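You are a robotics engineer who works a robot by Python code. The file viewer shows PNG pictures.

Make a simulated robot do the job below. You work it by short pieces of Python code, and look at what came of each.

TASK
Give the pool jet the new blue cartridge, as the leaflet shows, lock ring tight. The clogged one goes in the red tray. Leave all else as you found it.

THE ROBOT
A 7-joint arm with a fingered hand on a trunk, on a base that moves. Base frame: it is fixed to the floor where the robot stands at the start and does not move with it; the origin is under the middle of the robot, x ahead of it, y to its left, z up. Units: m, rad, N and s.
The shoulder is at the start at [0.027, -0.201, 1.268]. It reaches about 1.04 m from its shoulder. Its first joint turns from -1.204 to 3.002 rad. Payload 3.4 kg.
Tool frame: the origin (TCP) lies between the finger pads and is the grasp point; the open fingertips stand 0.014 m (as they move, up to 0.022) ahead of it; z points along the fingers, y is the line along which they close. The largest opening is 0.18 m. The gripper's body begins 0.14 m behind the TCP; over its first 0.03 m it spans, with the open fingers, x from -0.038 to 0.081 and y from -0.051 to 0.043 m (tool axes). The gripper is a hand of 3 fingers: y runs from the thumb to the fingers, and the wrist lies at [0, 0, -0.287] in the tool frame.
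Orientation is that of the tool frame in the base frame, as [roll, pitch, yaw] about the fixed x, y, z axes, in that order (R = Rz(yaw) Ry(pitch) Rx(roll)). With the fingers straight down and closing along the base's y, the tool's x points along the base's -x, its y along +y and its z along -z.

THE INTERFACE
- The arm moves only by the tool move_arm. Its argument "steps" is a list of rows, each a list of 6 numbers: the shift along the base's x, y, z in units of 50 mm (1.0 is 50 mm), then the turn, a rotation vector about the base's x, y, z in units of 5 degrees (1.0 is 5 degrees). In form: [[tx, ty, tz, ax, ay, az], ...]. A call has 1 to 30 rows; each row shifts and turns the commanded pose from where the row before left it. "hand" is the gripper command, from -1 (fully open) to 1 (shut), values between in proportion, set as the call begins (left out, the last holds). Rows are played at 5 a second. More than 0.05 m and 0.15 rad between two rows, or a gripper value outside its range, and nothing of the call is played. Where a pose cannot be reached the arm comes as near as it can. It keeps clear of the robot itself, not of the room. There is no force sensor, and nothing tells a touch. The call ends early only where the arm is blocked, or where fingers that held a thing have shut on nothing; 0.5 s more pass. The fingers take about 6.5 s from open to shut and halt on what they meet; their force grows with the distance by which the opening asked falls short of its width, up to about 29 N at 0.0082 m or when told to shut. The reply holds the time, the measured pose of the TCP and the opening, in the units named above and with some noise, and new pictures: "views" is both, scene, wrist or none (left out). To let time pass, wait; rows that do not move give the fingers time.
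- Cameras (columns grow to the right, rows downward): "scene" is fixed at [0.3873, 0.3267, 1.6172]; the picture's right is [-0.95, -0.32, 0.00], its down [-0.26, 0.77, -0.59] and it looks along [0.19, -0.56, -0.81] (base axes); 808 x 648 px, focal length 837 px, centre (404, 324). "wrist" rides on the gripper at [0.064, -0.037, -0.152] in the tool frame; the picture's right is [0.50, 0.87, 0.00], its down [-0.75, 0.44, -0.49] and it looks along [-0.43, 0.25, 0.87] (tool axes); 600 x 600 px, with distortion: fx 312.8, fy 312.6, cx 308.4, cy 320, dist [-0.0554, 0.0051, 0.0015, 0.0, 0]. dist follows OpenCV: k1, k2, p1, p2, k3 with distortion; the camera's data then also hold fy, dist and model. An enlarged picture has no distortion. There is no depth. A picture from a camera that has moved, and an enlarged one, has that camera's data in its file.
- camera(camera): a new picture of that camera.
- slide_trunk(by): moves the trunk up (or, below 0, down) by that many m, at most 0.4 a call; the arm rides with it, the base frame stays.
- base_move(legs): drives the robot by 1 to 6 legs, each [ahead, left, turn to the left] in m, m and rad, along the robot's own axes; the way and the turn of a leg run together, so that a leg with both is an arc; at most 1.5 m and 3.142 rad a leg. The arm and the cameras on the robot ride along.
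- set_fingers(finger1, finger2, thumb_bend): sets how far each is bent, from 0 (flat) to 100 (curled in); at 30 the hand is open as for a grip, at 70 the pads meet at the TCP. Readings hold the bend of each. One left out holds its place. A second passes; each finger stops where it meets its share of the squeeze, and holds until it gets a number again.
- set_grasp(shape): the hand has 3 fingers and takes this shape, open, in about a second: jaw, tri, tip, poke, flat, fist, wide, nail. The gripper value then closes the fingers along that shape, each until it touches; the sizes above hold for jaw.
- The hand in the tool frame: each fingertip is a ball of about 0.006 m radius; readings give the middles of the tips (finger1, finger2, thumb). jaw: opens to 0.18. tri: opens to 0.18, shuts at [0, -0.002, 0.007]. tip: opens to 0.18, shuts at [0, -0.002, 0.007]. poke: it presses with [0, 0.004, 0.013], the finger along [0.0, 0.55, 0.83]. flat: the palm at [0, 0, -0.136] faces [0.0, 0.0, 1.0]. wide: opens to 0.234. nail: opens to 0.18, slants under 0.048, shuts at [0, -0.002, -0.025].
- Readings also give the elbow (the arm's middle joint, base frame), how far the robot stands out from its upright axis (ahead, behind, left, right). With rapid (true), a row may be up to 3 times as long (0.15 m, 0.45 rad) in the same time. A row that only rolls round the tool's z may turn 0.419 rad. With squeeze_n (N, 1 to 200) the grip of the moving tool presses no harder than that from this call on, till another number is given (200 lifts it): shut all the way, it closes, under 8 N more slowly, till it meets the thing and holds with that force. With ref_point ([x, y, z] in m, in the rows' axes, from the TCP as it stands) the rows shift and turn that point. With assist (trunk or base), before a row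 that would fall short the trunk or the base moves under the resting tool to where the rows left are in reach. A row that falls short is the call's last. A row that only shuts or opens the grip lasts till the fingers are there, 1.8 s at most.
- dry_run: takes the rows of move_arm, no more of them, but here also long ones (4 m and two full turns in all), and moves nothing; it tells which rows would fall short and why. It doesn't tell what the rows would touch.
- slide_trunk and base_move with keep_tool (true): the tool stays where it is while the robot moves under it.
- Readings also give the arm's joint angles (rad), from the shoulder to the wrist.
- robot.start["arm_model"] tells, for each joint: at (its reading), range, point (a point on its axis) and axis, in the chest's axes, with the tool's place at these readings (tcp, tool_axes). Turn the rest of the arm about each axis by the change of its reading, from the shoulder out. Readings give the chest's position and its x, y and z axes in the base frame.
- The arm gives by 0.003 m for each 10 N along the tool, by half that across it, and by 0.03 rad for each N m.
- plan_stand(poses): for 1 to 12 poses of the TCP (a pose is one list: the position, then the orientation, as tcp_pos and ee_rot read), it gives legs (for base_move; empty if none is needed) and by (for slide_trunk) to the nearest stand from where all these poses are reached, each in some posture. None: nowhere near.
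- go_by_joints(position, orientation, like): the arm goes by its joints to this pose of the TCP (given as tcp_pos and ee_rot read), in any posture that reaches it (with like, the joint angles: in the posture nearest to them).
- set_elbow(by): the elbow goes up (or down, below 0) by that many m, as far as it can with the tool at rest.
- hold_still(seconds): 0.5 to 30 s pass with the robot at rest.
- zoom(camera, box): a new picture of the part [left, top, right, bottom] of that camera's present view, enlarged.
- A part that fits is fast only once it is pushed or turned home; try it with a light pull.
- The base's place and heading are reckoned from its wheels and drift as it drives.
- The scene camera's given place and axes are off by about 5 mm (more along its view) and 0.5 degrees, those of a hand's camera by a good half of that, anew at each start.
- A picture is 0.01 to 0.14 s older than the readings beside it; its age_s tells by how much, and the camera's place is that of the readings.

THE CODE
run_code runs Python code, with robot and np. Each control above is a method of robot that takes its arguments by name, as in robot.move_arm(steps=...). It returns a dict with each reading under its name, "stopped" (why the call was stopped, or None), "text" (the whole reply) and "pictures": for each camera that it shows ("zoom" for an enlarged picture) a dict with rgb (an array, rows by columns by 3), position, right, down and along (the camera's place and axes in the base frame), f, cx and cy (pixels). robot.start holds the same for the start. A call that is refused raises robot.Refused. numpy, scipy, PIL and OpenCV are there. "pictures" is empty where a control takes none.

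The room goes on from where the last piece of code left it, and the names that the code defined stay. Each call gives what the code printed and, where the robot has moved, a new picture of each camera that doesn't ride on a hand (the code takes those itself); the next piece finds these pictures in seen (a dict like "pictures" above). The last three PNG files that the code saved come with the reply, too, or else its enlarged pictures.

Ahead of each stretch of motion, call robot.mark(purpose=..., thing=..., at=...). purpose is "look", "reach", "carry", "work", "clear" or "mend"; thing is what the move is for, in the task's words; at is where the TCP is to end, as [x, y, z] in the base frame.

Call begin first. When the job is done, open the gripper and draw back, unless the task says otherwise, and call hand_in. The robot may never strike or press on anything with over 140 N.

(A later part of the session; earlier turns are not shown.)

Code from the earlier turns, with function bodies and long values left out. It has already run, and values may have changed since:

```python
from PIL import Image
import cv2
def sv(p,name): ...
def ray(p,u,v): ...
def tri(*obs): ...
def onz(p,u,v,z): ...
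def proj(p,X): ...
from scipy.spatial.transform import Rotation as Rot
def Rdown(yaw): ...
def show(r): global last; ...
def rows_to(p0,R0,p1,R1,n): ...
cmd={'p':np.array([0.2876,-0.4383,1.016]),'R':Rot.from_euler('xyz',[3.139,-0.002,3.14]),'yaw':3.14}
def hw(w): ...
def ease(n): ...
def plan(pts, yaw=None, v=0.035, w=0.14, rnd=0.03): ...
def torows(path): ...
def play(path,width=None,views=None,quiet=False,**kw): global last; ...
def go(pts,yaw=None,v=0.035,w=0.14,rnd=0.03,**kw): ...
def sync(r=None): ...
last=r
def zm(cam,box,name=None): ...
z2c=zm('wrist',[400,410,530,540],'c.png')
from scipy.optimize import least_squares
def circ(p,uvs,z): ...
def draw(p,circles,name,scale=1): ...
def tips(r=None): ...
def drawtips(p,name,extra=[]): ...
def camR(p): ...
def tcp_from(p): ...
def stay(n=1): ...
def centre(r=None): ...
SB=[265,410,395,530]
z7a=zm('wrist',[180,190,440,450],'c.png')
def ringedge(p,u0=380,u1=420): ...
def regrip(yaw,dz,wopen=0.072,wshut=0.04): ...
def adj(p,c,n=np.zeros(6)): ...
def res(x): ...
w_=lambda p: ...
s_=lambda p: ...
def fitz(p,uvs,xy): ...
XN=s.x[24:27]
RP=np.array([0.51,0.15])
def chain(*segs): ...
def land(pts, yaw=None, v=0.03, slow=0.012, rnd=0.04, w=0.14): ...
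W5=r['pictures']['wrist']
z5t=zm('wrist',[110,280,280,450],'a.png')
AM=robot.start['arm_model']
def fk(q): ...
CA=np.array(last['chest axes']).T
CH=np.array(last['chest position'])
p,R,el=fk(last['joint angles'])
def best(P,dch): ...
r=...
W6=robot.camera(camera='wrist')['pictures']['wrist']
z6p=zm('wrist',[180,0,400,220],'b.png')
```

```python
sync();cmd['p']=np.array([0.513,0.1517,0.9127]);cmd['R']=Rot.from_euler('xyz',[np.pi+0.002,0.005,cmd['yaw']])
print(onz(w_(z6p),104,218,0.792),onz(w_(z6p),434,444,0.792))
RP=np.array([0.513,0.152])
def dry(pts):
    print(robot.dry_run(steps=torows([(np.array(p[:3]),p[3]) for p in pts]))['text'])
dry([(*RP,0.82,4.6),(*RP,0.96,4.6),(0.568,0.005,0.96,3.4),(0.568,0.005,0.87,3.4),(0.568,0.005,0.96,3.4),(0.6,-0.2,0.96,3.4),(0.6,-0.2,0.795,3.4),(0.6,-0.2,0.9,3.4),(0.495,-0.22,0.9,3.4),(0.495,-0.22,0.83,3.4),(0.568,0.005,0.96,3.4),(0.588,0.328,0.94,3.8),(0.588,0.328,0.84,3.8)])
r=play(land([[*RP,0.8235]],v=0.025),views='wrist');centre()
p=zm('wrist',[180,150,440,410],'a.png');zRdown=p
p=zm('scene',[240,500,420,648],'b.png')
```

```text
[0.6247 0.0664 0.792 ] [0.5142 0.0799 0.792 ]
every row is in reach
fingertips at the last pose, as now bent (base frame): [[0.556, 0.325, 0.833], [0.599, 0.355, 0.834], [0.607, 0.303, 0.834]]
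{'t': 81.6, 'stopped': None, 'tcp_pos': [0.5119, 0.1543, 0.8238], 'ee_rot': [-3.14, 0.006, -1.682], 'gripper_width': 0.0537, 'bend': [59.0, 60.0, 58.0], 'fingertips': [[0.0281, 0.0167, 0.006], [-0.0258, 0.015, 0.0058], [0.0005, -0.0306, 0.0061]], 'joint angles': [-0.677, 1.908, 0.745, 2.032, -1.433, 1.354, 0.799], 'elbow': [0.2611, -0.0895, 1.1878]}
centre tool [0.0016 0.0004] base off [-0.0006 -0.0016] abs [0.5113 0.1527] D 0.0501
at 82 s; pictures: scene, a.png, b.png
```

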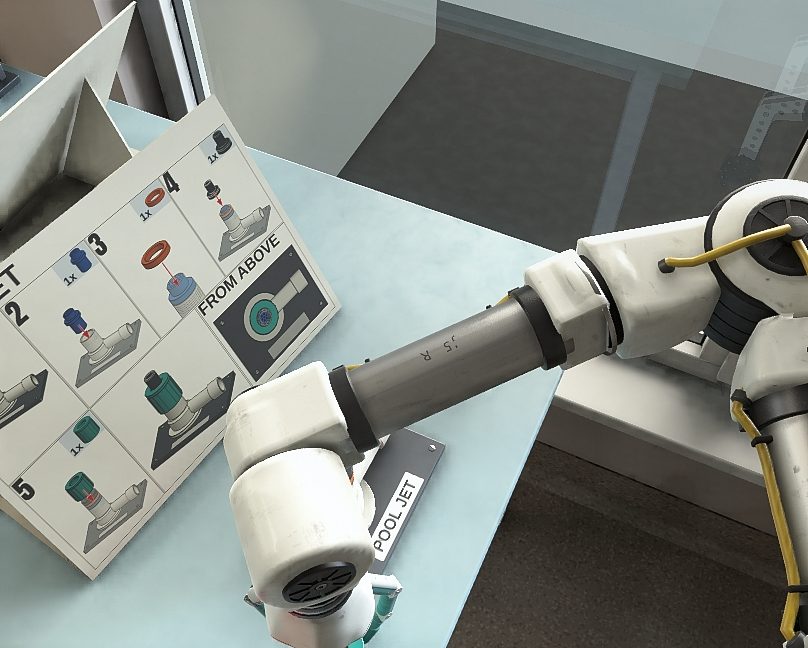

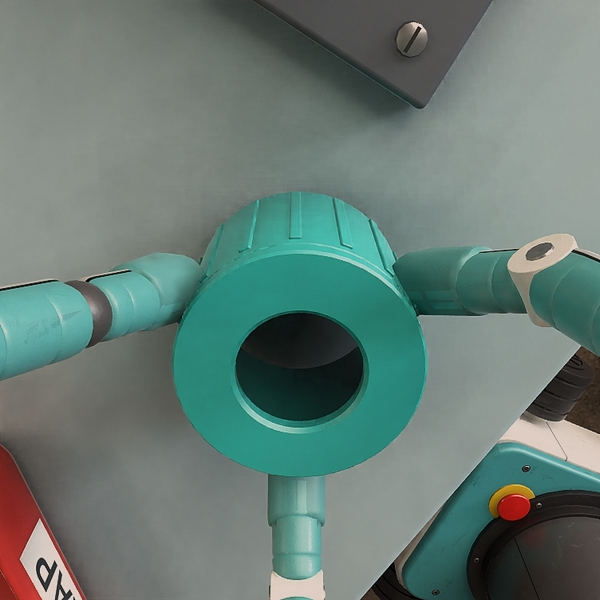

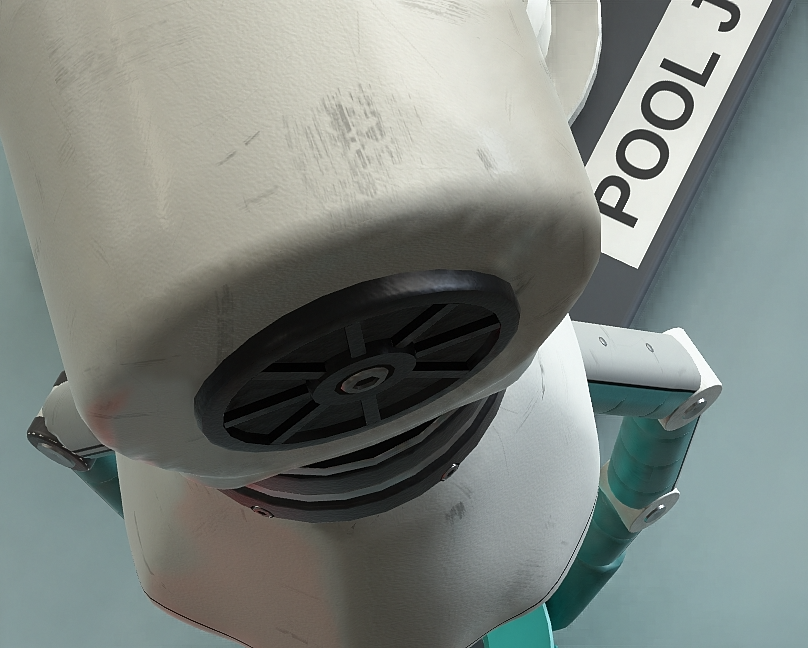

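```python
r=go([cmd['p']+[0,0,-0.003]],views='wrist');centre();print(tcp_from(r['pictures']['wrist']),tcp_from(zRdown))
p=zm('wrist',[180,150,440,410],'a.png')
def shift(p,q,box,m=25):
    a=cv2.cvtColor(p['rgb'],cv2.COLOR_RGB2GRAY).astype(np.float32);b=cv2.cvtColor(q['rgb'],cv2.COLOR_RGB2GRAY).astype(np.float32)
    l,t,rr,bb=box;L,T=max(0,l-m),max(0,t-m)
    c=cv2.matchTemplate(b[T:bb+m,L:rr+m],a[t:bb,l:rr],cv2.TM_CCOEFF_NORMED);_,mx,_,(x,y)=cv2.minMaxLoc(c)
    sub=lambda a,b,c:0.5*(a-c)/(a-2*b+c)
    try: dx,dy=sub(*c[y,x-1:x+2]),sub(*c[y-1:y+2,x])
    except Exception: dx=dy=0
    return np.array([x+dx+L-l,y+dy+T-t,mx])
print('screw',shift(zRdown,p,[385,15,440,65],12),'ring',shift(zRdown,p,[220,295,380,445]))
```

```text
{'t': 82.2, 'stopped': None, 'tcp_pos': [0.5128, 0.1526, 0.8218], 'ee_rot': [-3.14, 0.006, -1.682], 'gripper_width': 0.0537, 'bend': [59.0, 60.0, 58.0], 'fingertips': [[0.0281, 0.0167, 0.006], [-0.0258, 0.015, 0.0058], [0.0005, -0.0306, 0.0061]], 'joint angles': [-0.681, 1.908, 0.742, 2.032, -1.436, 1.347, 0.799], 'elbow': [0.2637, -0.0893, 1.184]}
centre tool [0.0016 0.0004] base off [-0.0006 -0.0016] abs [0.5122 0.151 ] D 0.0501
(array([0.5117, 0.1527, 0.8219]), array([-3.1398,  0.0077, -1.6845])) (array([0.5125, 0.1516, 0.8256]), array([-3.1396,  0.0058, -1.6851]))
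screw [1.0801 1.9588 0.9777] ring [0.0099 0.0006 0.9893]
at 82 s; pictures: scene, a.png
```

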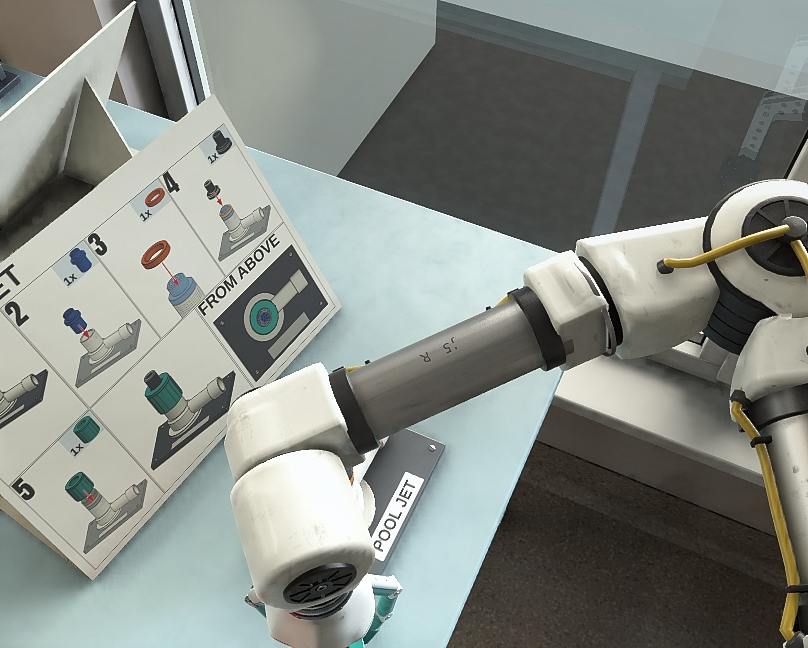

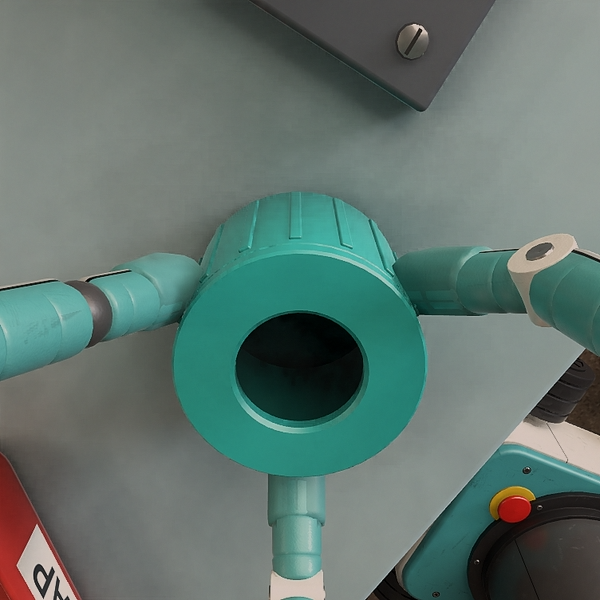

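```python
p0=p
r=go([cmd['p']+[0,0,-0.002]],views='wrist');centre();print(tcp_from(r['pictures']['wrist']))
p=zm('wrist',[180,150,440,410],'a.png')
print('label',shift(zRdown,p0,[15,530,65,580],14),shift(p0,p,[15,530,65,580],14),'ring',shift(zRdown,p,[220,295,380,445]))
```

```text
{'t': 82.6, 'stopped': None, 'tcp_pos': [0.5122, 0.1519, 0.8198], 'ee_rot': [-3.14, 0.006, -1.682], 'gripper_width': 0.0538, 'bend': [59.0, 60.0, 58.0], 'fingertips': [[0.0281, 0.0167, 0.006], [-0.0258, 0.015, 0.0058], [0.0005, -0.0306, 0.0061]], 'joint angles': [-0.681, 1.908, 0.74, 2.032, -1.438, 1.346, 0.799], 'elbow': [0.2598, -0.0903, 1.1838]}
centre tool [0.0016 0.0004] base off [-0.0006 -0.0016] abs [0.5116 0.1503] D 0.0501
(array([0.5119, 0.1525, 0.822 ]), array([ 3.1416,  0.0062, -1.685 ]))
label [-2.7042  6.1534  0.9563] [-1.7798  2.3739  0.9692] ring [-0.2071  0.2618  0.9861]
at 83 s; pictures: scene, a.png
```

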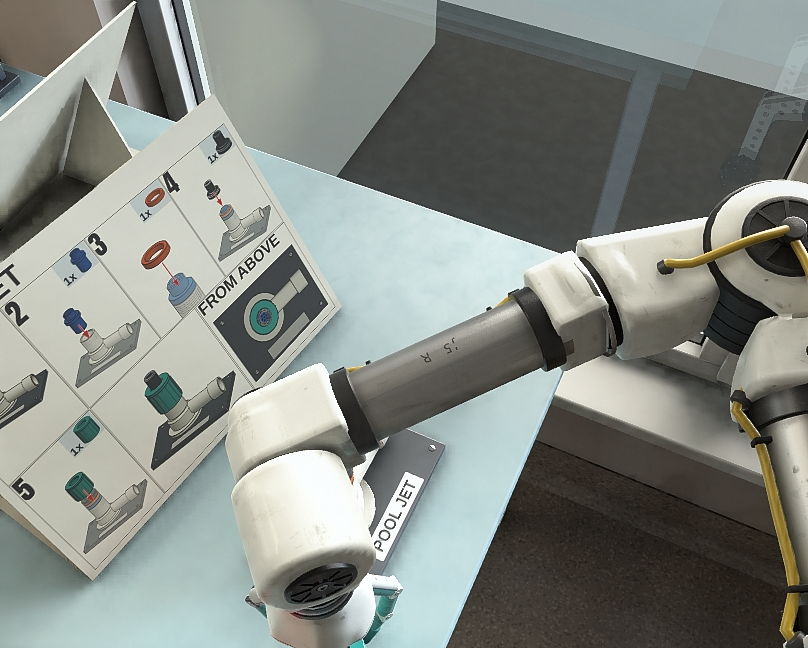

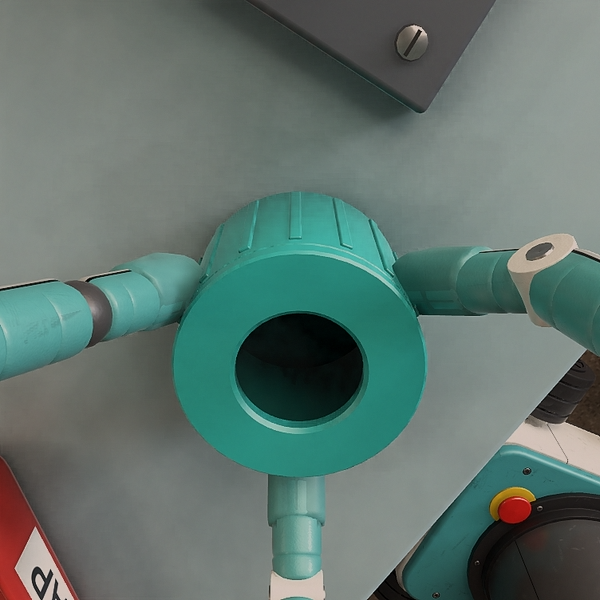

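```python
RING_DOWN=dict(p=cmd['p'].copy(),yaw=cmd['yaw'])
robot.mark(purpose='clear',thing='lock ring',at=[*RP,0.87])
r=play(stay(4)+plan([[*RP,0.87]],v=0.02),width=0.076)
zRfree=zm('wrist',[180,100,440,360],'c.png')
J=np.array([0.5695,0.005])
robot.mark(purpose='reach',thing='nozzle',at=[*J,0.912])
r=go([[*RP,0.955],[*J,0.955]],yaw=3.32,width=0.052,rnd=0.05,views='wrist')
zN=zm('wrist',[230,190,390,350],'a.png')
sN=zm('scene',SB,'b.png')
```

```text
{'t': 85.5, 'stopped': None, 'tcp_pos': [0.512, 0.1523, 0.8708], 'ee_rot': [-3.14, 0.006, -1.682], 'gripper_width': 0.0762, 'bend': [53.0, 53.0, 53.0], 'fingertips': [[0.0376, 0.0223, 0.0073], [-0.038, 0.022, 0.0071], [-0.0004, -0.0435, 0.0066]], 'joint angles': [-0.583, 1.906, 0.764, 2.023, -1.363, 1.447, 0.782], 'elbow': [0.251, -0.0891, 1.1969]}
{'t': 88.4, 'stopped': None, 'tcp_pos': [0.5686, 0.0055, 0.9556], 'ee_rot': [3.138, -0.002, -2.966], 'gripper_width': 0.051, 'bend': [59.0, 59.0, 58.0], 'fingertips': [[0.027, 0.0165, 0.0085], [-0.0279, 0.0152, 0.0066], [0.0001, -0.0327, 0.0069]], 'joint angles': [-0.452, 1.864, 0.759, 1.585, -1.337, 1.682, 1.606], 'elbow': [0.2312, -0.0958, 1.2014]}
at 88 s; pictures: scene, c.png, a.png, b.png
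```

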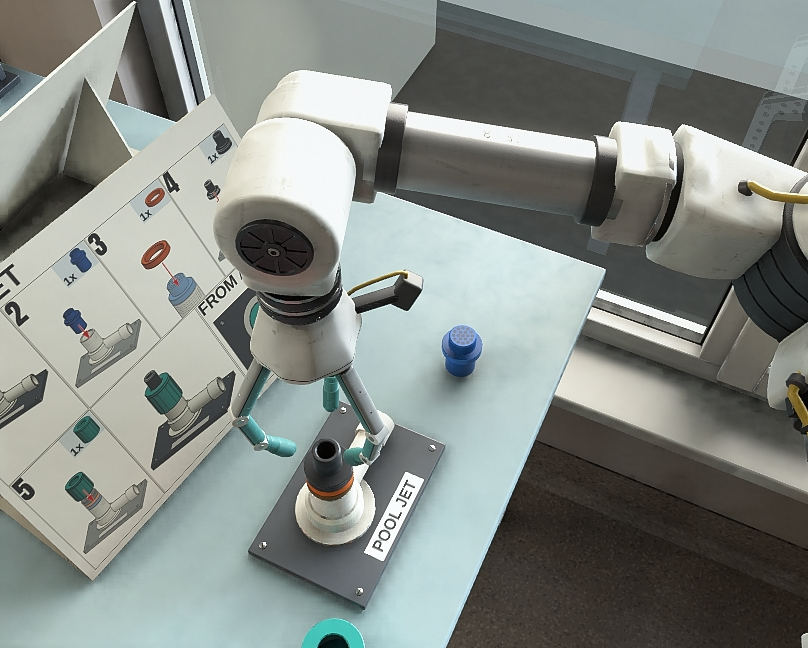

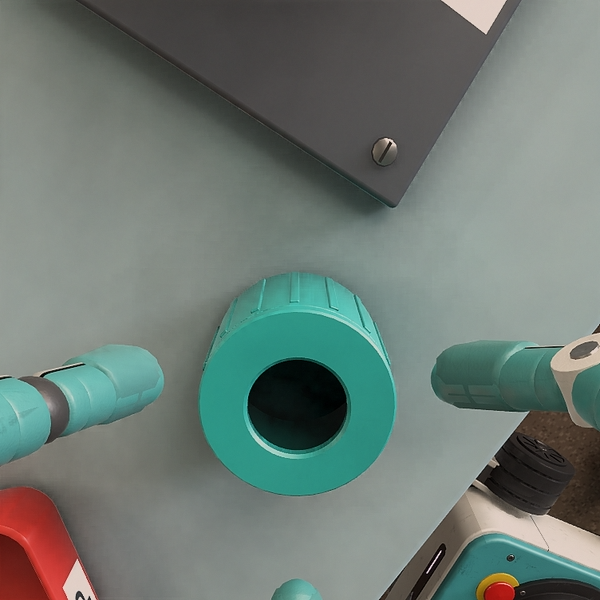

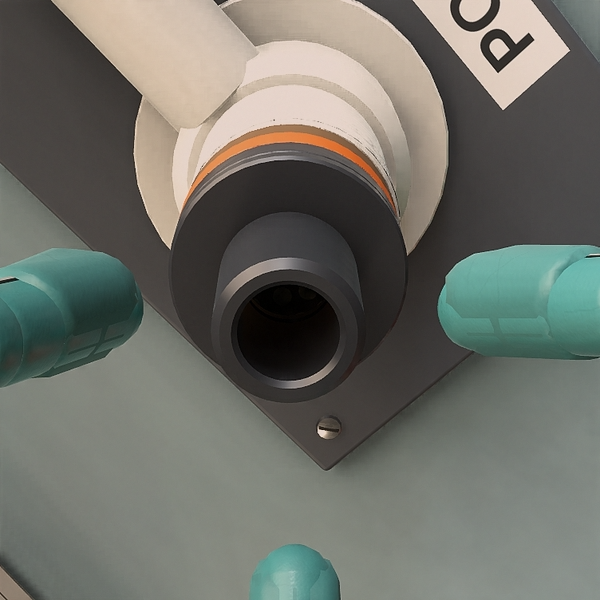

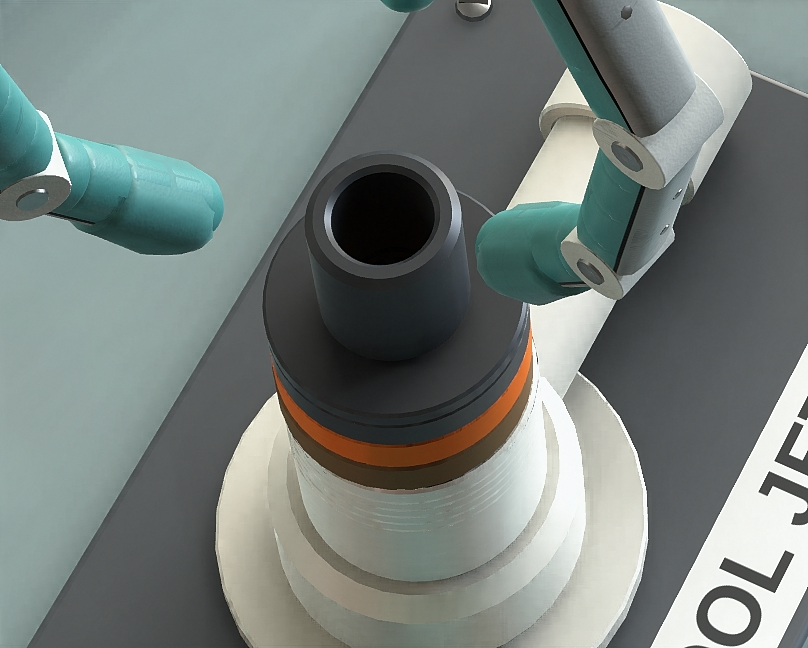

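```python
from scipy.optimize import brentq
def front(p,xy,z,D,top=False):
    t=np.linspace(0,2*np.pi,360);uv=proj(p,np.c_[xy[0]+D/2*np.cos(t),xy[1]+D/2*np.sin(t),np.full(360,z)])
    return uv[:,1].min() if top else uv[:,1].max()
for n,v,D in [('nozzle flange top',415,0.046),('nozzle bottom',445,0.047),('seal bottom',467,0.047),('cart flange bottom',489,0.047),('tube foot',360,0.027),('neck foot',581,0.046)]:
    print(n,brentq(lambda z:front(s_(sN),XN[:2],z,D)-v,0.7,1.0))
print(onz(w_(zN),287,333,0.92),circ(w_(zN),[(210,330),(365,330),(287,256),(287,403)],0.9185),circ(w_(zN),[(171,268),(407,268),(290,156)],0.89),tcp_from(zN))
print(circ(w_(zRfree),[(198,400),(397,400),(298,309),(298,496)],0.8316),tcp_from(zRfree))
print(circ(w_(z7a),[(170,280),(427,280),(298,160),(210,358),(385,358)],0.896),tcp_from(z7a))
```

```text
nozzle flange top 0.8906265295206928
nozzle bottom 0.8795066864133656
seal bottom 0.8703850250915528
cart flange bottom 0.861094436580581
tube foot 0.8927735016435324
neck foot 0.819145420372534
[0.5697 0.004  0.92  ] [0.5699 0.0044 0.0274 0.0001] [0.5692 0.0043 0.0465 0.    ] (array([0.5699, 0.0049, 0.9566]), array([ 3.1388, -0.002 , -2.9654]))
[0.5131 0.1489 0.0581 0.0001] (array([0.513 , 0.1511, 0.8702]), array([-3.1402,  0.0066, -1.6859]))
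[0.5666 0.0028 0.0584 0.0001] (array([0.5661, 0.0039, 0.8848]), array([ 3.1398,  0.0141, -0.8667]))
at 88 s; pictures: none, as the robot has not moved
```

```python
J=np.array([0.5694,0.0044])
r=go([[*J,0.913]],v=0.015,width=0.042)
zN1=zm('wrist',[230,210,390,370],'a.png')
r=play(stay(1),width=0.012,squeeze_n=12);centre()
zN2=zm('wrist',[230,210,390,370],'b.png')
sN2=zm('scene',SB,'c.png')
```

```text
{'t': 89.8, 'stopped': None, 'tcp_pos': [0.5683, 0.0032, 0.9132], 'ee_rot': [3.138, -0.001, -2.966], 'gripper_width': 0.0413, 'bend': [61.0, 61.0, 61.0], 'fingertips': [[0.0241, 0.0137, 0.0073], [-0.0231, 0.0144, 0.0071], [0.0003, -0.0274, 0.0078]], 'joint angles': [-0.489, 1.836, 0.717, 1.616, -1.365, 1.604, 1.609], 'elbow': [0.2239, -0.0993, 1.1875]}
{'t': 91.0, 'stopped': None, 'tcp_pos': [0.5677, 0.0038, 0.9136], 'ee_rot': [3.138, -0.001, -2.966], 'gripper_width': 0.0223, 'bend': [65.0, 65.0, 65.0], 'fingertips': [[0.0146, 0.009, 0.0067], [-0.0141, 0.0091, 0.007], [-0.0002, -0.016, 0.0061]], 'joint angles': [-0.489, 1.836, 0.717, 1.618, -1.365, 1.602, 1.611], 'elbow': [0.2239, -0.0993, 1.1875]}
centre tool [0.0002 0.0006] base off [-0.0003  0.0006] abs [0.5674 0.0044] D 0.0213
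at 91 s; pictures: scene, a.png, b.png, c.png
```

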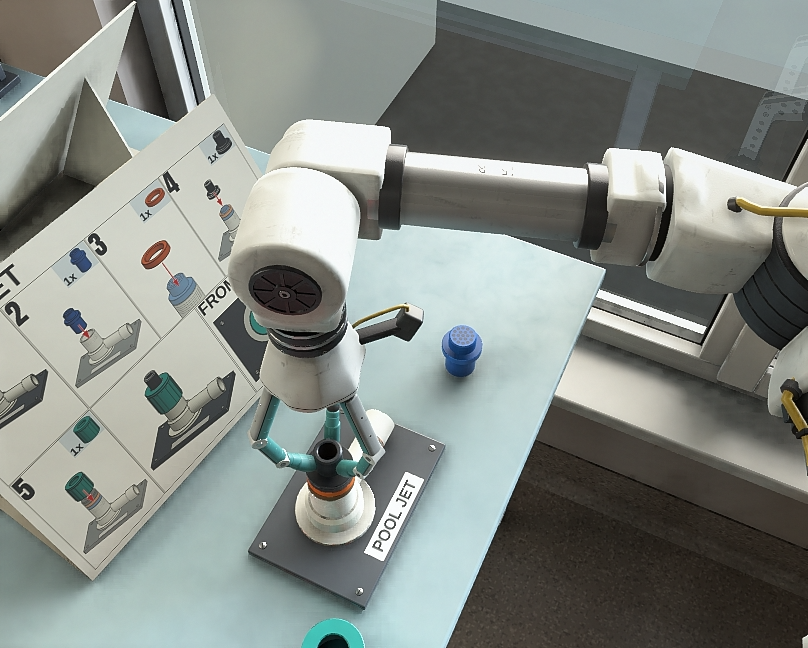

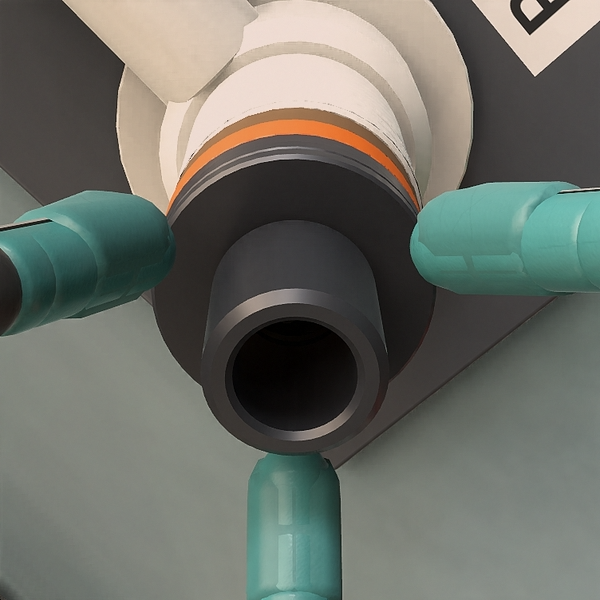

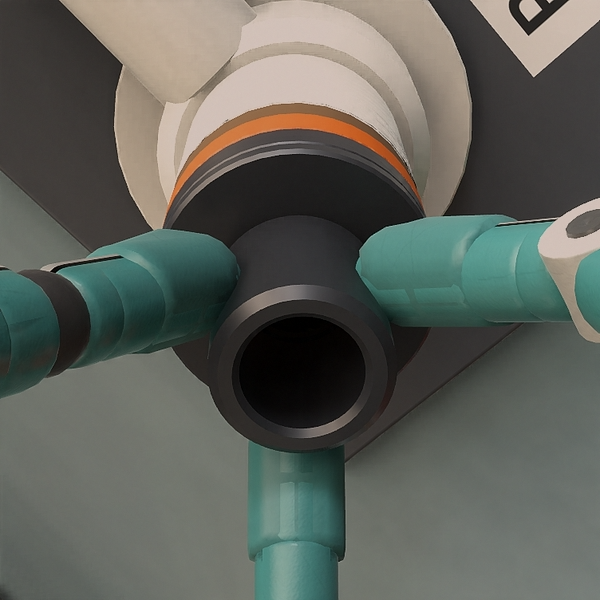

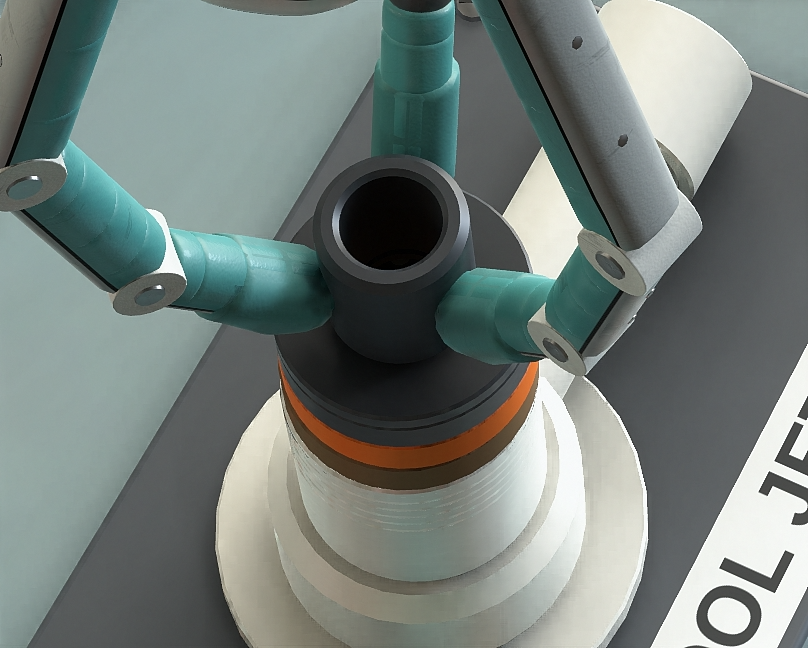

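```python
J=np.array([0.5703,0.0043]);NP=np.array([0.632,0.135])
robot.mark(purpose='carry',thing='nozzle',at=[*NP,0.812])
r=go([[*J,0.917],[*J,0.945]],v=0.008,rnd=0.002);centre()
sN3=zm('scene',SB,'a.png');zN3=zm('wrist',[230,210,390,370],'b.png')
```

```text
{'t': 92.9, 'stopped': None, 'tcp_pos': [0.5702, 0.0044, 0.9455], 'ee_rot': [3.138, -0.001, -2.966], 'gripper_width': 0.0223, 'bend': [65.0, 65.0, 65.0], 'fingertips': [[0.0146, 0.009, 0.0067], [-0.0141, 0.0091, 0.007], [-0.0002, -0.016, 0.0061]], 'joint angles': [-0.445, 1.862, 0.726, 1.588, -1.337, 1.656, 1.6], 'elbow': [0.2281, -0.0978, 1.2002]}
centre tool [0.0002 0.0006] base off [-0.0003  0.0006] abs [0.5699 0.005 ] D 0.0213
at 93 s; pictures: scene, a.png, b.png
```

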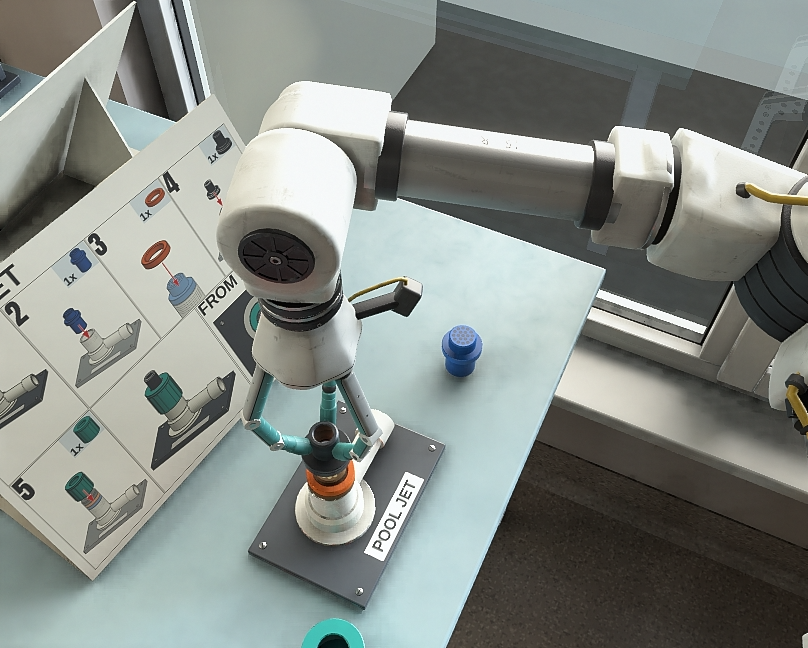

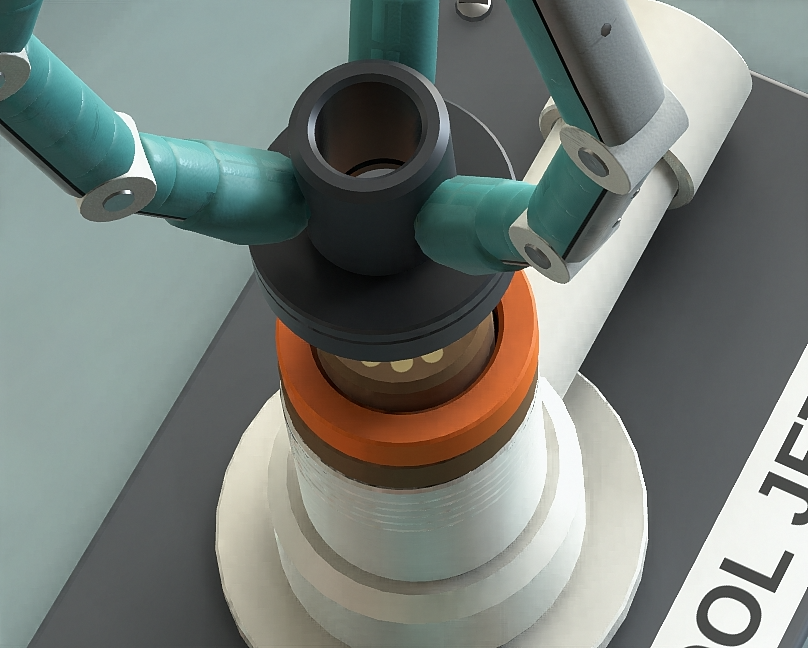

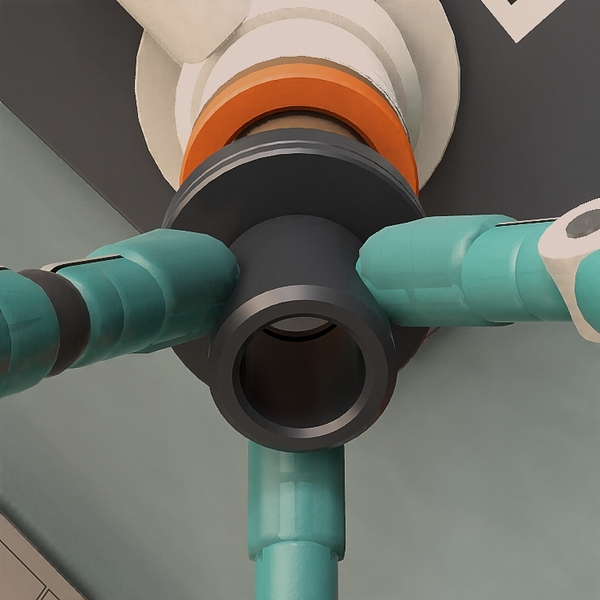

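```python
r=play(land([[*NP,0.945],[*NP,0.812]],v=0.03),views='wrist');centre()
zN4=zm('wrist',[230,210,390,370],'b.png');print(shift(zN3,zN4,[230,280,380,440]))
sS=zm('scene',SB,'a.png')
```

```text
{'t': 96.0, 'stopped': None, 'tcp_pos': [0.6311, 0.1372, 0.8146], 'ee_rot': [3.138, -0.001, -2.966], 'gripper_width': 0.0222, 'bend': [65.0, 66.0, 65.0], 'fingertips': [[0.0146, 0.009, 0.0067], [-0.0134, 0.008, 0.0069], [0.0001, -0.0161, 0.0067]], 'joint angles': [-0.831, 2.161, 0.747, 1.627, -1.271, 1.237, 1.859], 'elbow': [0.3398, -0.039, 1.2114]}
centre tool [0.0009 0.0002] base off [-0.0009  0.    ] abs [0.6302 0.1372] D 0.0206
[-4.253   0.008   0.8887]
at 96 s; pictures: scene, b.png, a.png
```

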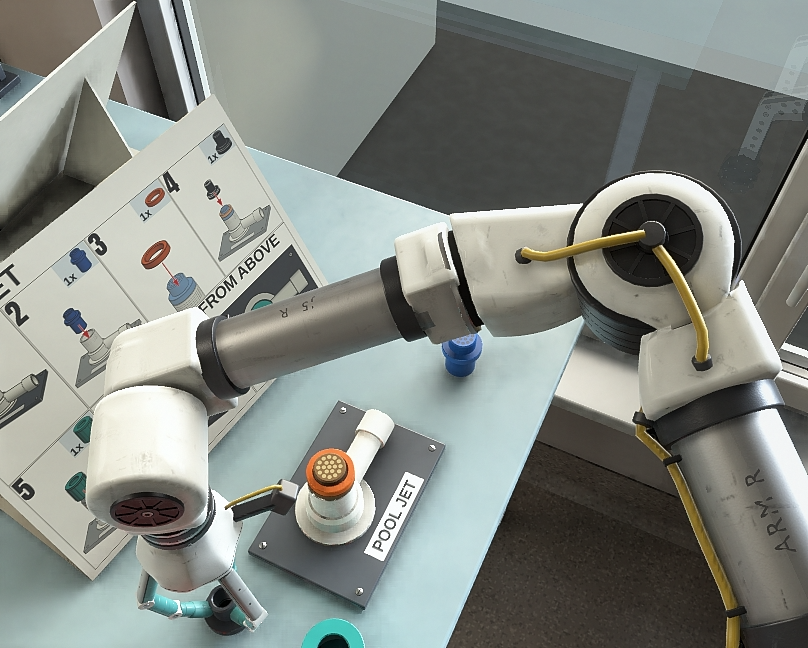

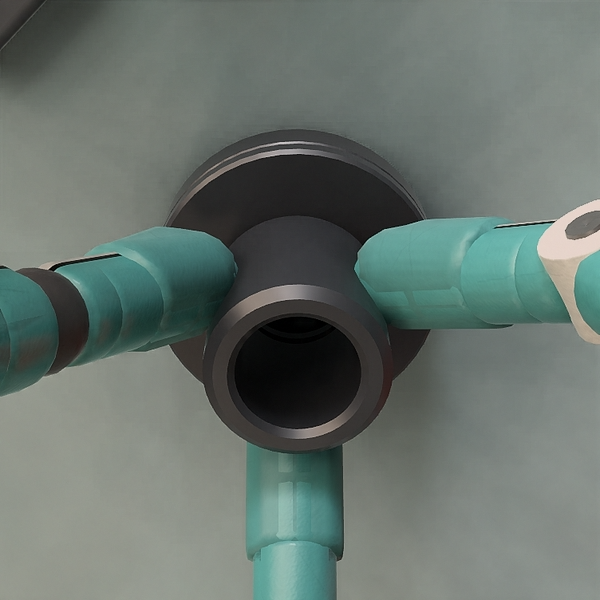

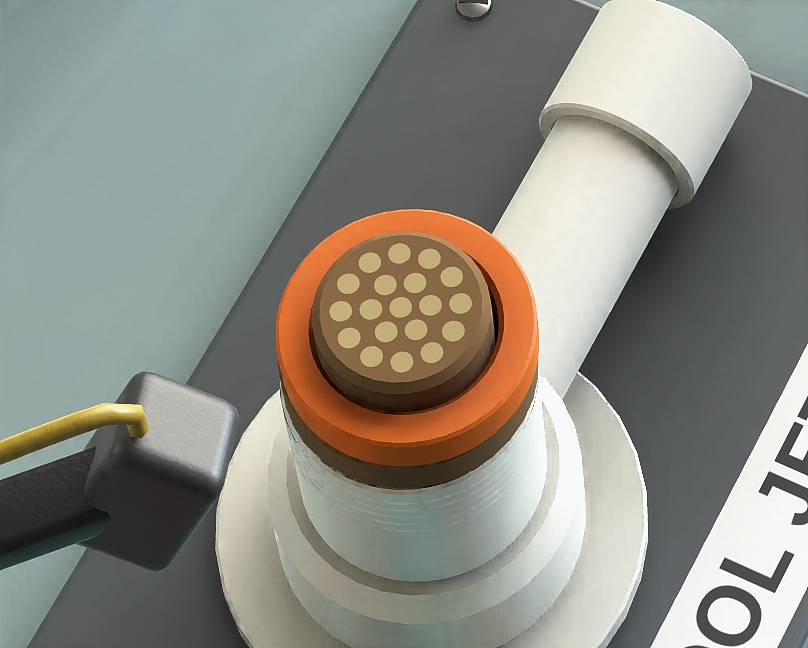

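```python
NOZ_DOWN=dict(p=cmd['p'].copy(),yaw=cmd['yaw'])
robot.mark(purpose='clear',thing='nozzle',at=[*NP,0.86])
r=play(stay(4)+plan([[*NP,0.855]],v=0.02),width=0.06)
zNfree=zm('wrist',[230,190,390,350])
robot.mark(purpose='reach',thing='orange seal',at=[*J,0.884])
JS=J+[-0.0007,0]
r=play(land([[*NP,0.93],[*JS,0.93],[*JS,0.8845]],v=0.025,rnd=0.03,slow=0.016),views='wrist')
zS1=zm('wrist',[230,210,390,370]);drawtips(w_(zS1),'a.png')
FS=np.array([0.0025,0.002,0])
def s2(p):
    q=s_(p);q['position']=q['position']+FS;return q
sS1=zm('scene',SB);drawtips(s2(sS1),'b.png');sv(zNfree,'c.png')
```

```text
{'t': 99.1, 'stopped': None, 'tcp_pos': [0.6308, 0.1336, 0.8553], 'ee_rot': [3.138, -0.001, -2.966], 'gripper_width': 0.0599, 'bend': [57.0, 57.0, 57.0], 'fingertips': [[0.0303, 0.0181, 0.0076], [-0.0312, 0.0183, 0.0074], [-0.0003, -0.0358, 0.0069]], 'joint angles': [-0.754, 2.15, 0.763, 1.627, -1.243, 1.321, 1.847], 'elbow': [0.3313, -0.0411, 1.2245]}
{'t': 102.6, 'stopped': None, 'tcp_pos': [0.5692, 0.0044, 0.8843], 'ee_rot': [3.138, -0.002, -2.966], 'gripper_width': 0.0599, 'bend': [57.0, 57.0, 57.0], 'fingertips': [[0.0303, 0.0181, 0.0076], [-0.0312, 0.0183, 0.0074], [-0.0003, -0.0358, 0.0069]], 'joint angles': [-0.534, 1.826, 0.702, 1.632, -1.384, 1.545, 1.614], 'elbow': [0.2264, -0.1016, 1.1816]}
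at 103 s; pictures: scene, a.png, b.png, c.png
```

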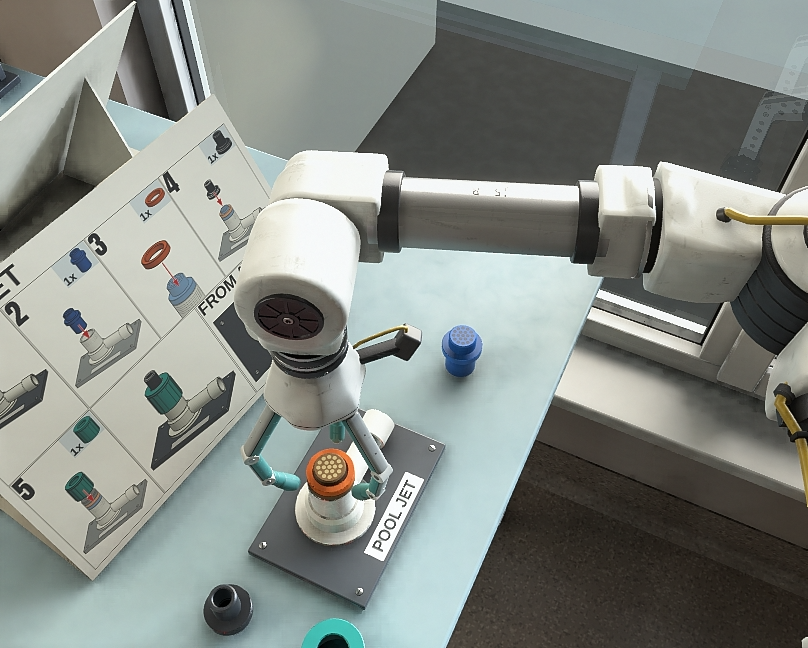

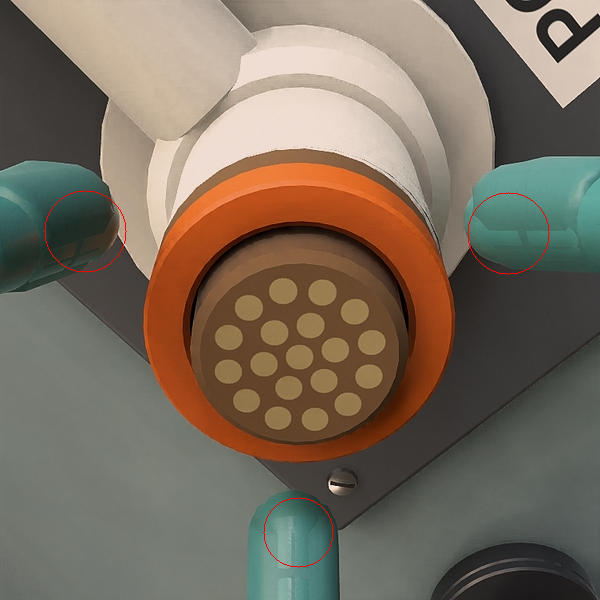

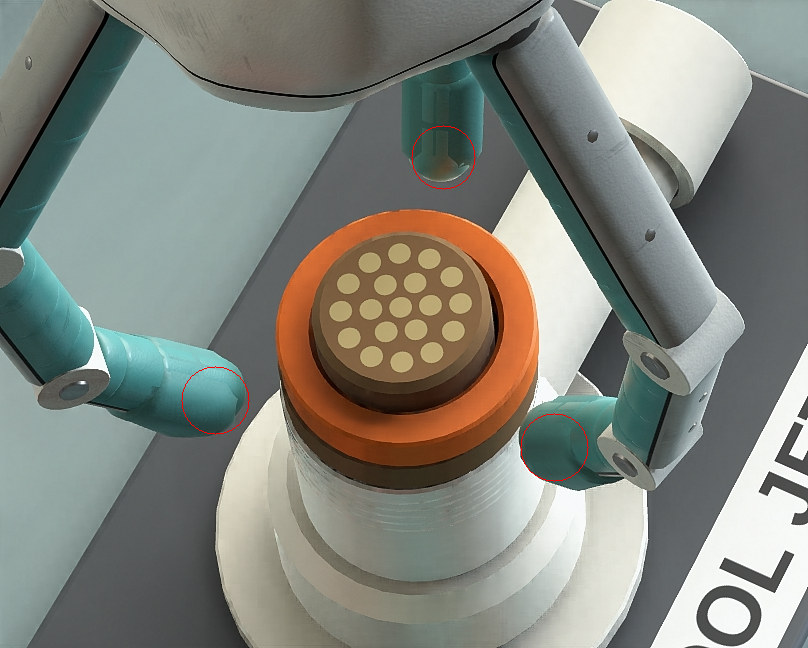

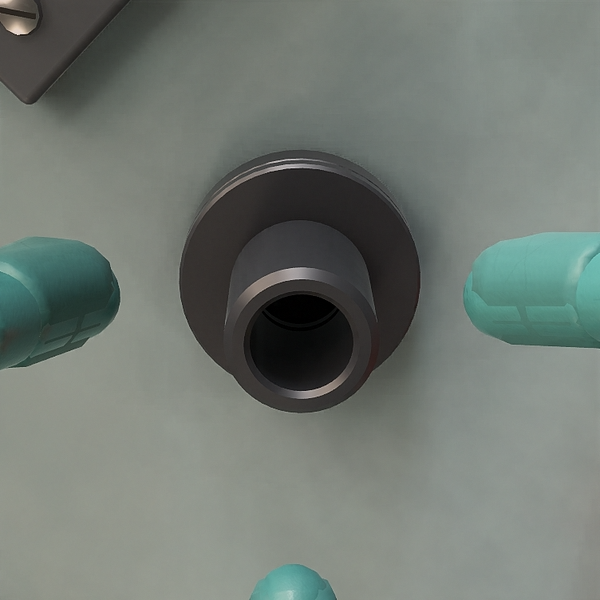

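```python
r=play([(np.array([*JS,0.8833]),cmd['yaw'])]*7,width=0.034,squeeze_n=8);centre()
zS2=zm('wrist',[230,210,390,370],'a.png');sS2=zm('scene',SB,'b.png')
```

```text
{'t': 104.1, 'stopped': None, 'tcp_pos': [0.569, 0.0044, 0.8827], 'ee_rot': [3.138, -0.002, -2.966], 'gripper_width': 0.0435, 'bend': [61.0, 61.0, 60.0], 'fingertips': [[0.0229, 0.0121, 0.0078], [-0.0222, 0.0131, 0.0071], [-0.0002, -0.0272, 0.0059]], 'joint angles': [-0.534, 1.824, 0.7, 1.635, -1.386, 1.541, 1.616], 'elbow': [0.2259, -0.0992, 1.1799]}
centre tool [ 0.0001 -0.0009] base off [ 0.0001 -0.0009] abs [0.5691 0.0035] D 0.0406
at 104 s; pictures: scene, a.png, b.png
```

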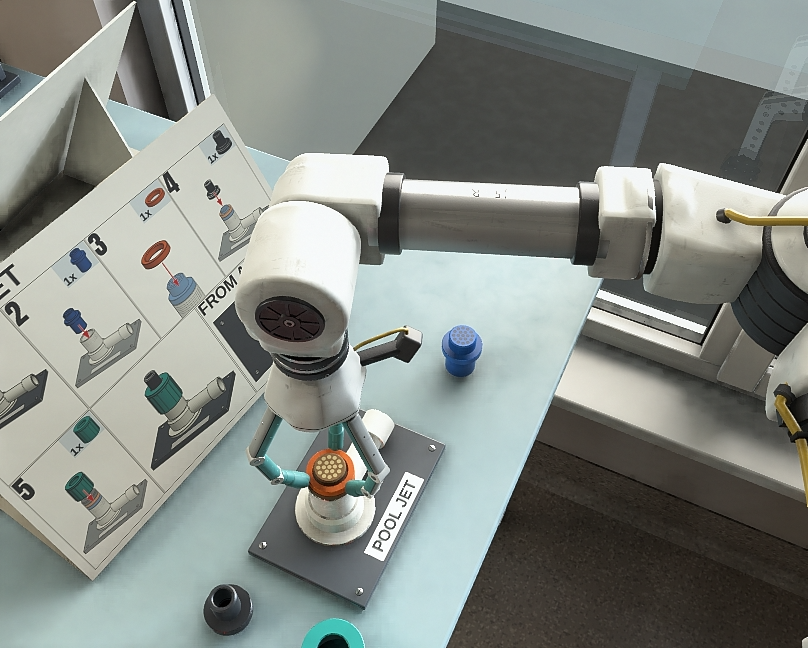

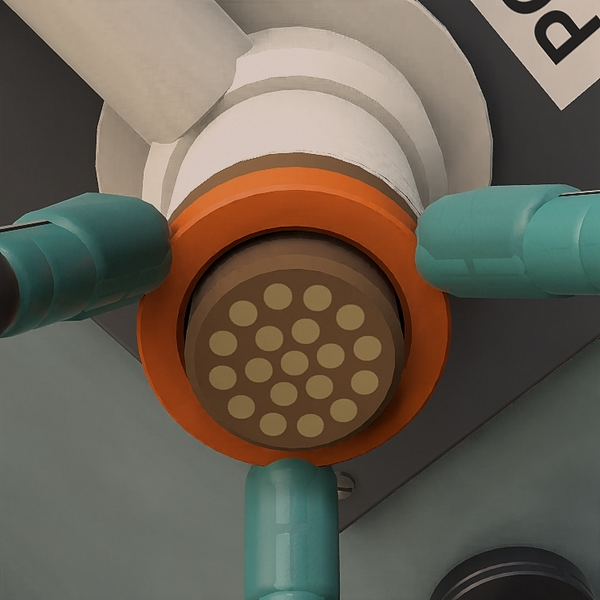

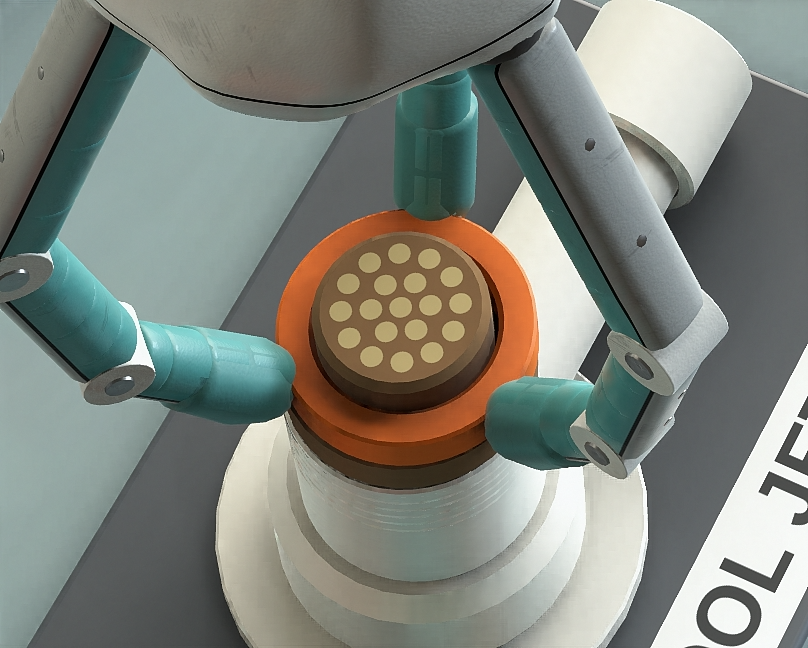

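```python
a=zm('wrist',[245,240,315,310]);b=zm('wrist',[305,240,375,310]);c=zm('wrist',[273,300,343,370])
Image.fromarray(np.hstack([a['rgb'],b['rgb'],c['rgb']])).save('a.png')
a=zm('scene',[290,460,330,500]);b=zm('scene',[330,468,370,508]);c=zm('scene',[315,425,355,465])
Image.fromarray(np.hstack([a['rgb'][:,100:700],b['rgb'][:,100:700],c['rgb'][:,100:700]])).save('b.png')
for z in [0.876,0.878,0.88]: print(z,circ(w_(zS1),[(144,322),(455,322),(300,462),(190,420),(410,420)],z))
print(tcp_from(zS1))
```

```text
0.876 [0.5681 0.004  0.0478 0.0001]
0.878 [0.5673 0.0034 0.0473 0.0001]
0.88 [0.5666 0.0028 0.0467 0.0001]
(array([0.5688, 0.0027, 0.8854]), array([ 3.1399, -0.0033, -2.9632]))
at 104 s; pictures: a.png, b.png
```

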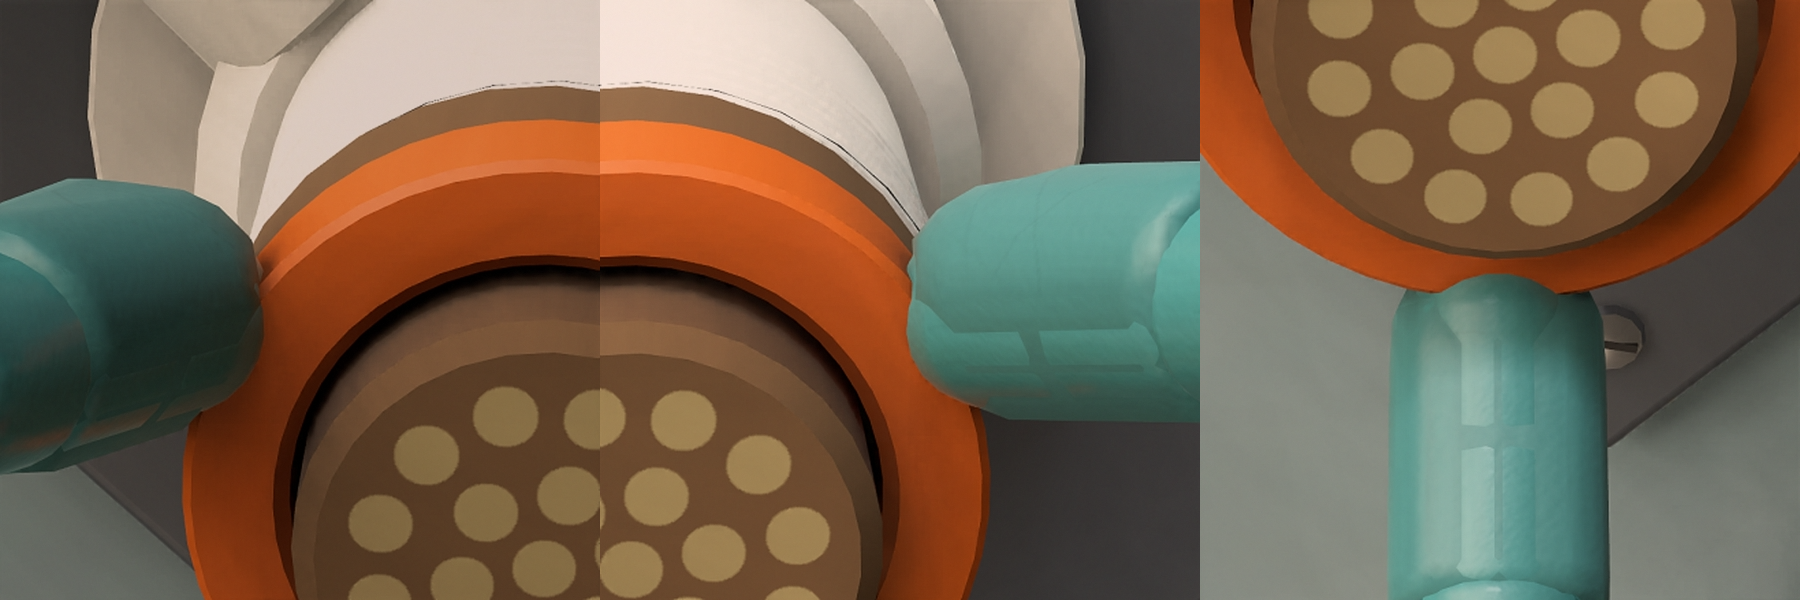

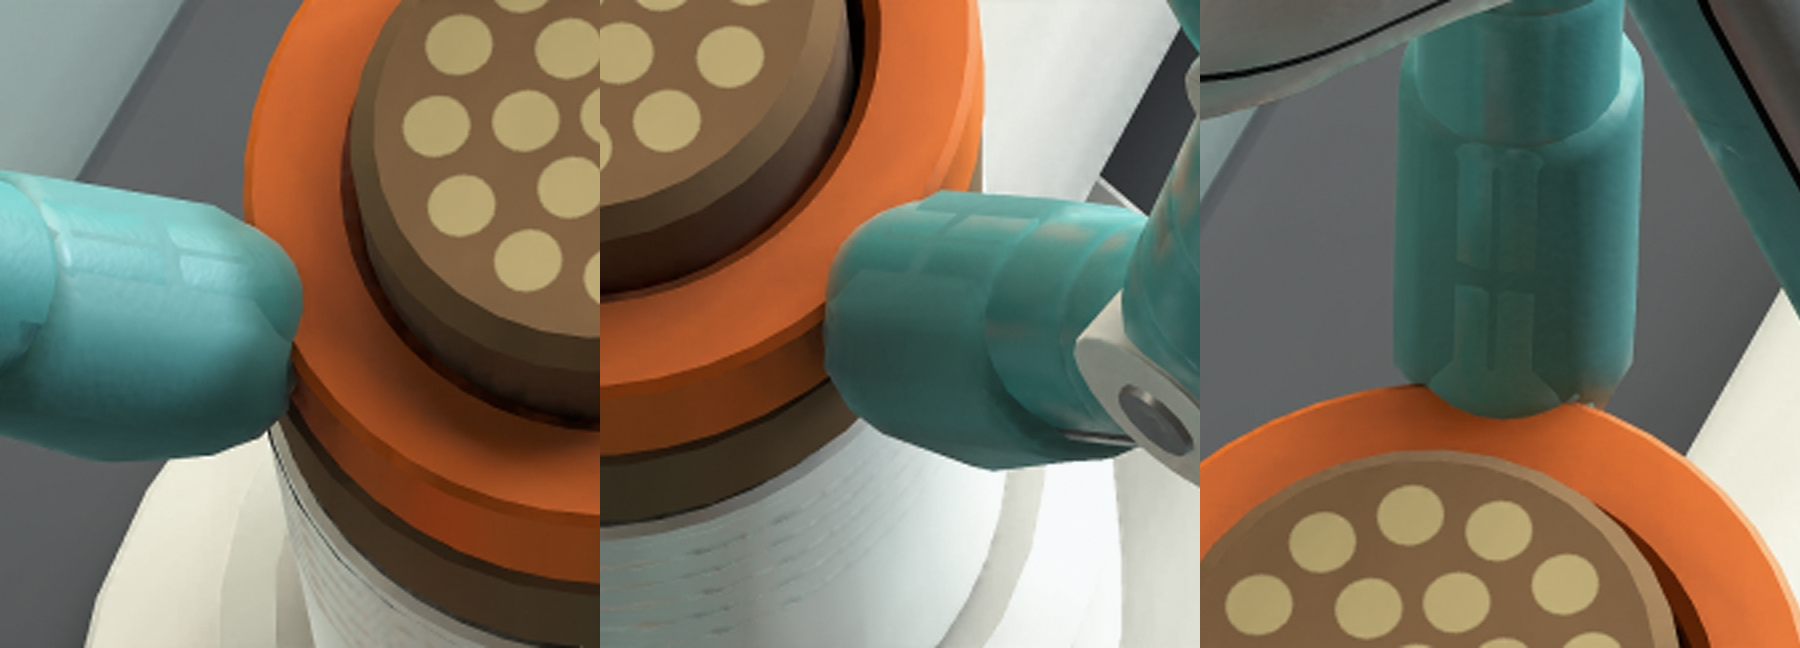

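```python
SP=np.array([0.60,-0.185])
robot.mark(purpose='carry',thing='orange seal',at=[*SP,0.793])
r=go([[*JS,0.8933]],v=0.004);centre()
zS3=zm('wrist',[230,210,390,370],'a.png');sS3=zm('scene',SB,'b.png')
```

```text
{'t': 105.4, 'stopped': None, 'tcp_pos': [0.5716, 0.0035, 0.8931], 'ee_rot': [3.138, -0.001, -2.966], 'gripper_width': 0.0435, 'bend': [61.0, 61.0, 60.0], 'fingertips': [[0.0247, 0.0139, 0.0065], [-0.0222, 0.0131, 0.0071], [-0.0002, -0.0272, 0.0059]], 'joint angles': [-0.52, 1.831, 0.703, 1.625, -1.377, 1.559, 1.611], 'elbow': [0.2297, -0.0999, 1.1832]}
centre tool [ 0.0015 -0.0001] base off [-0.0014 -0.0004] abs [0.5702 0.0031] D 0.0423
at 105 s; pictures: scene, a.png, b.png
```

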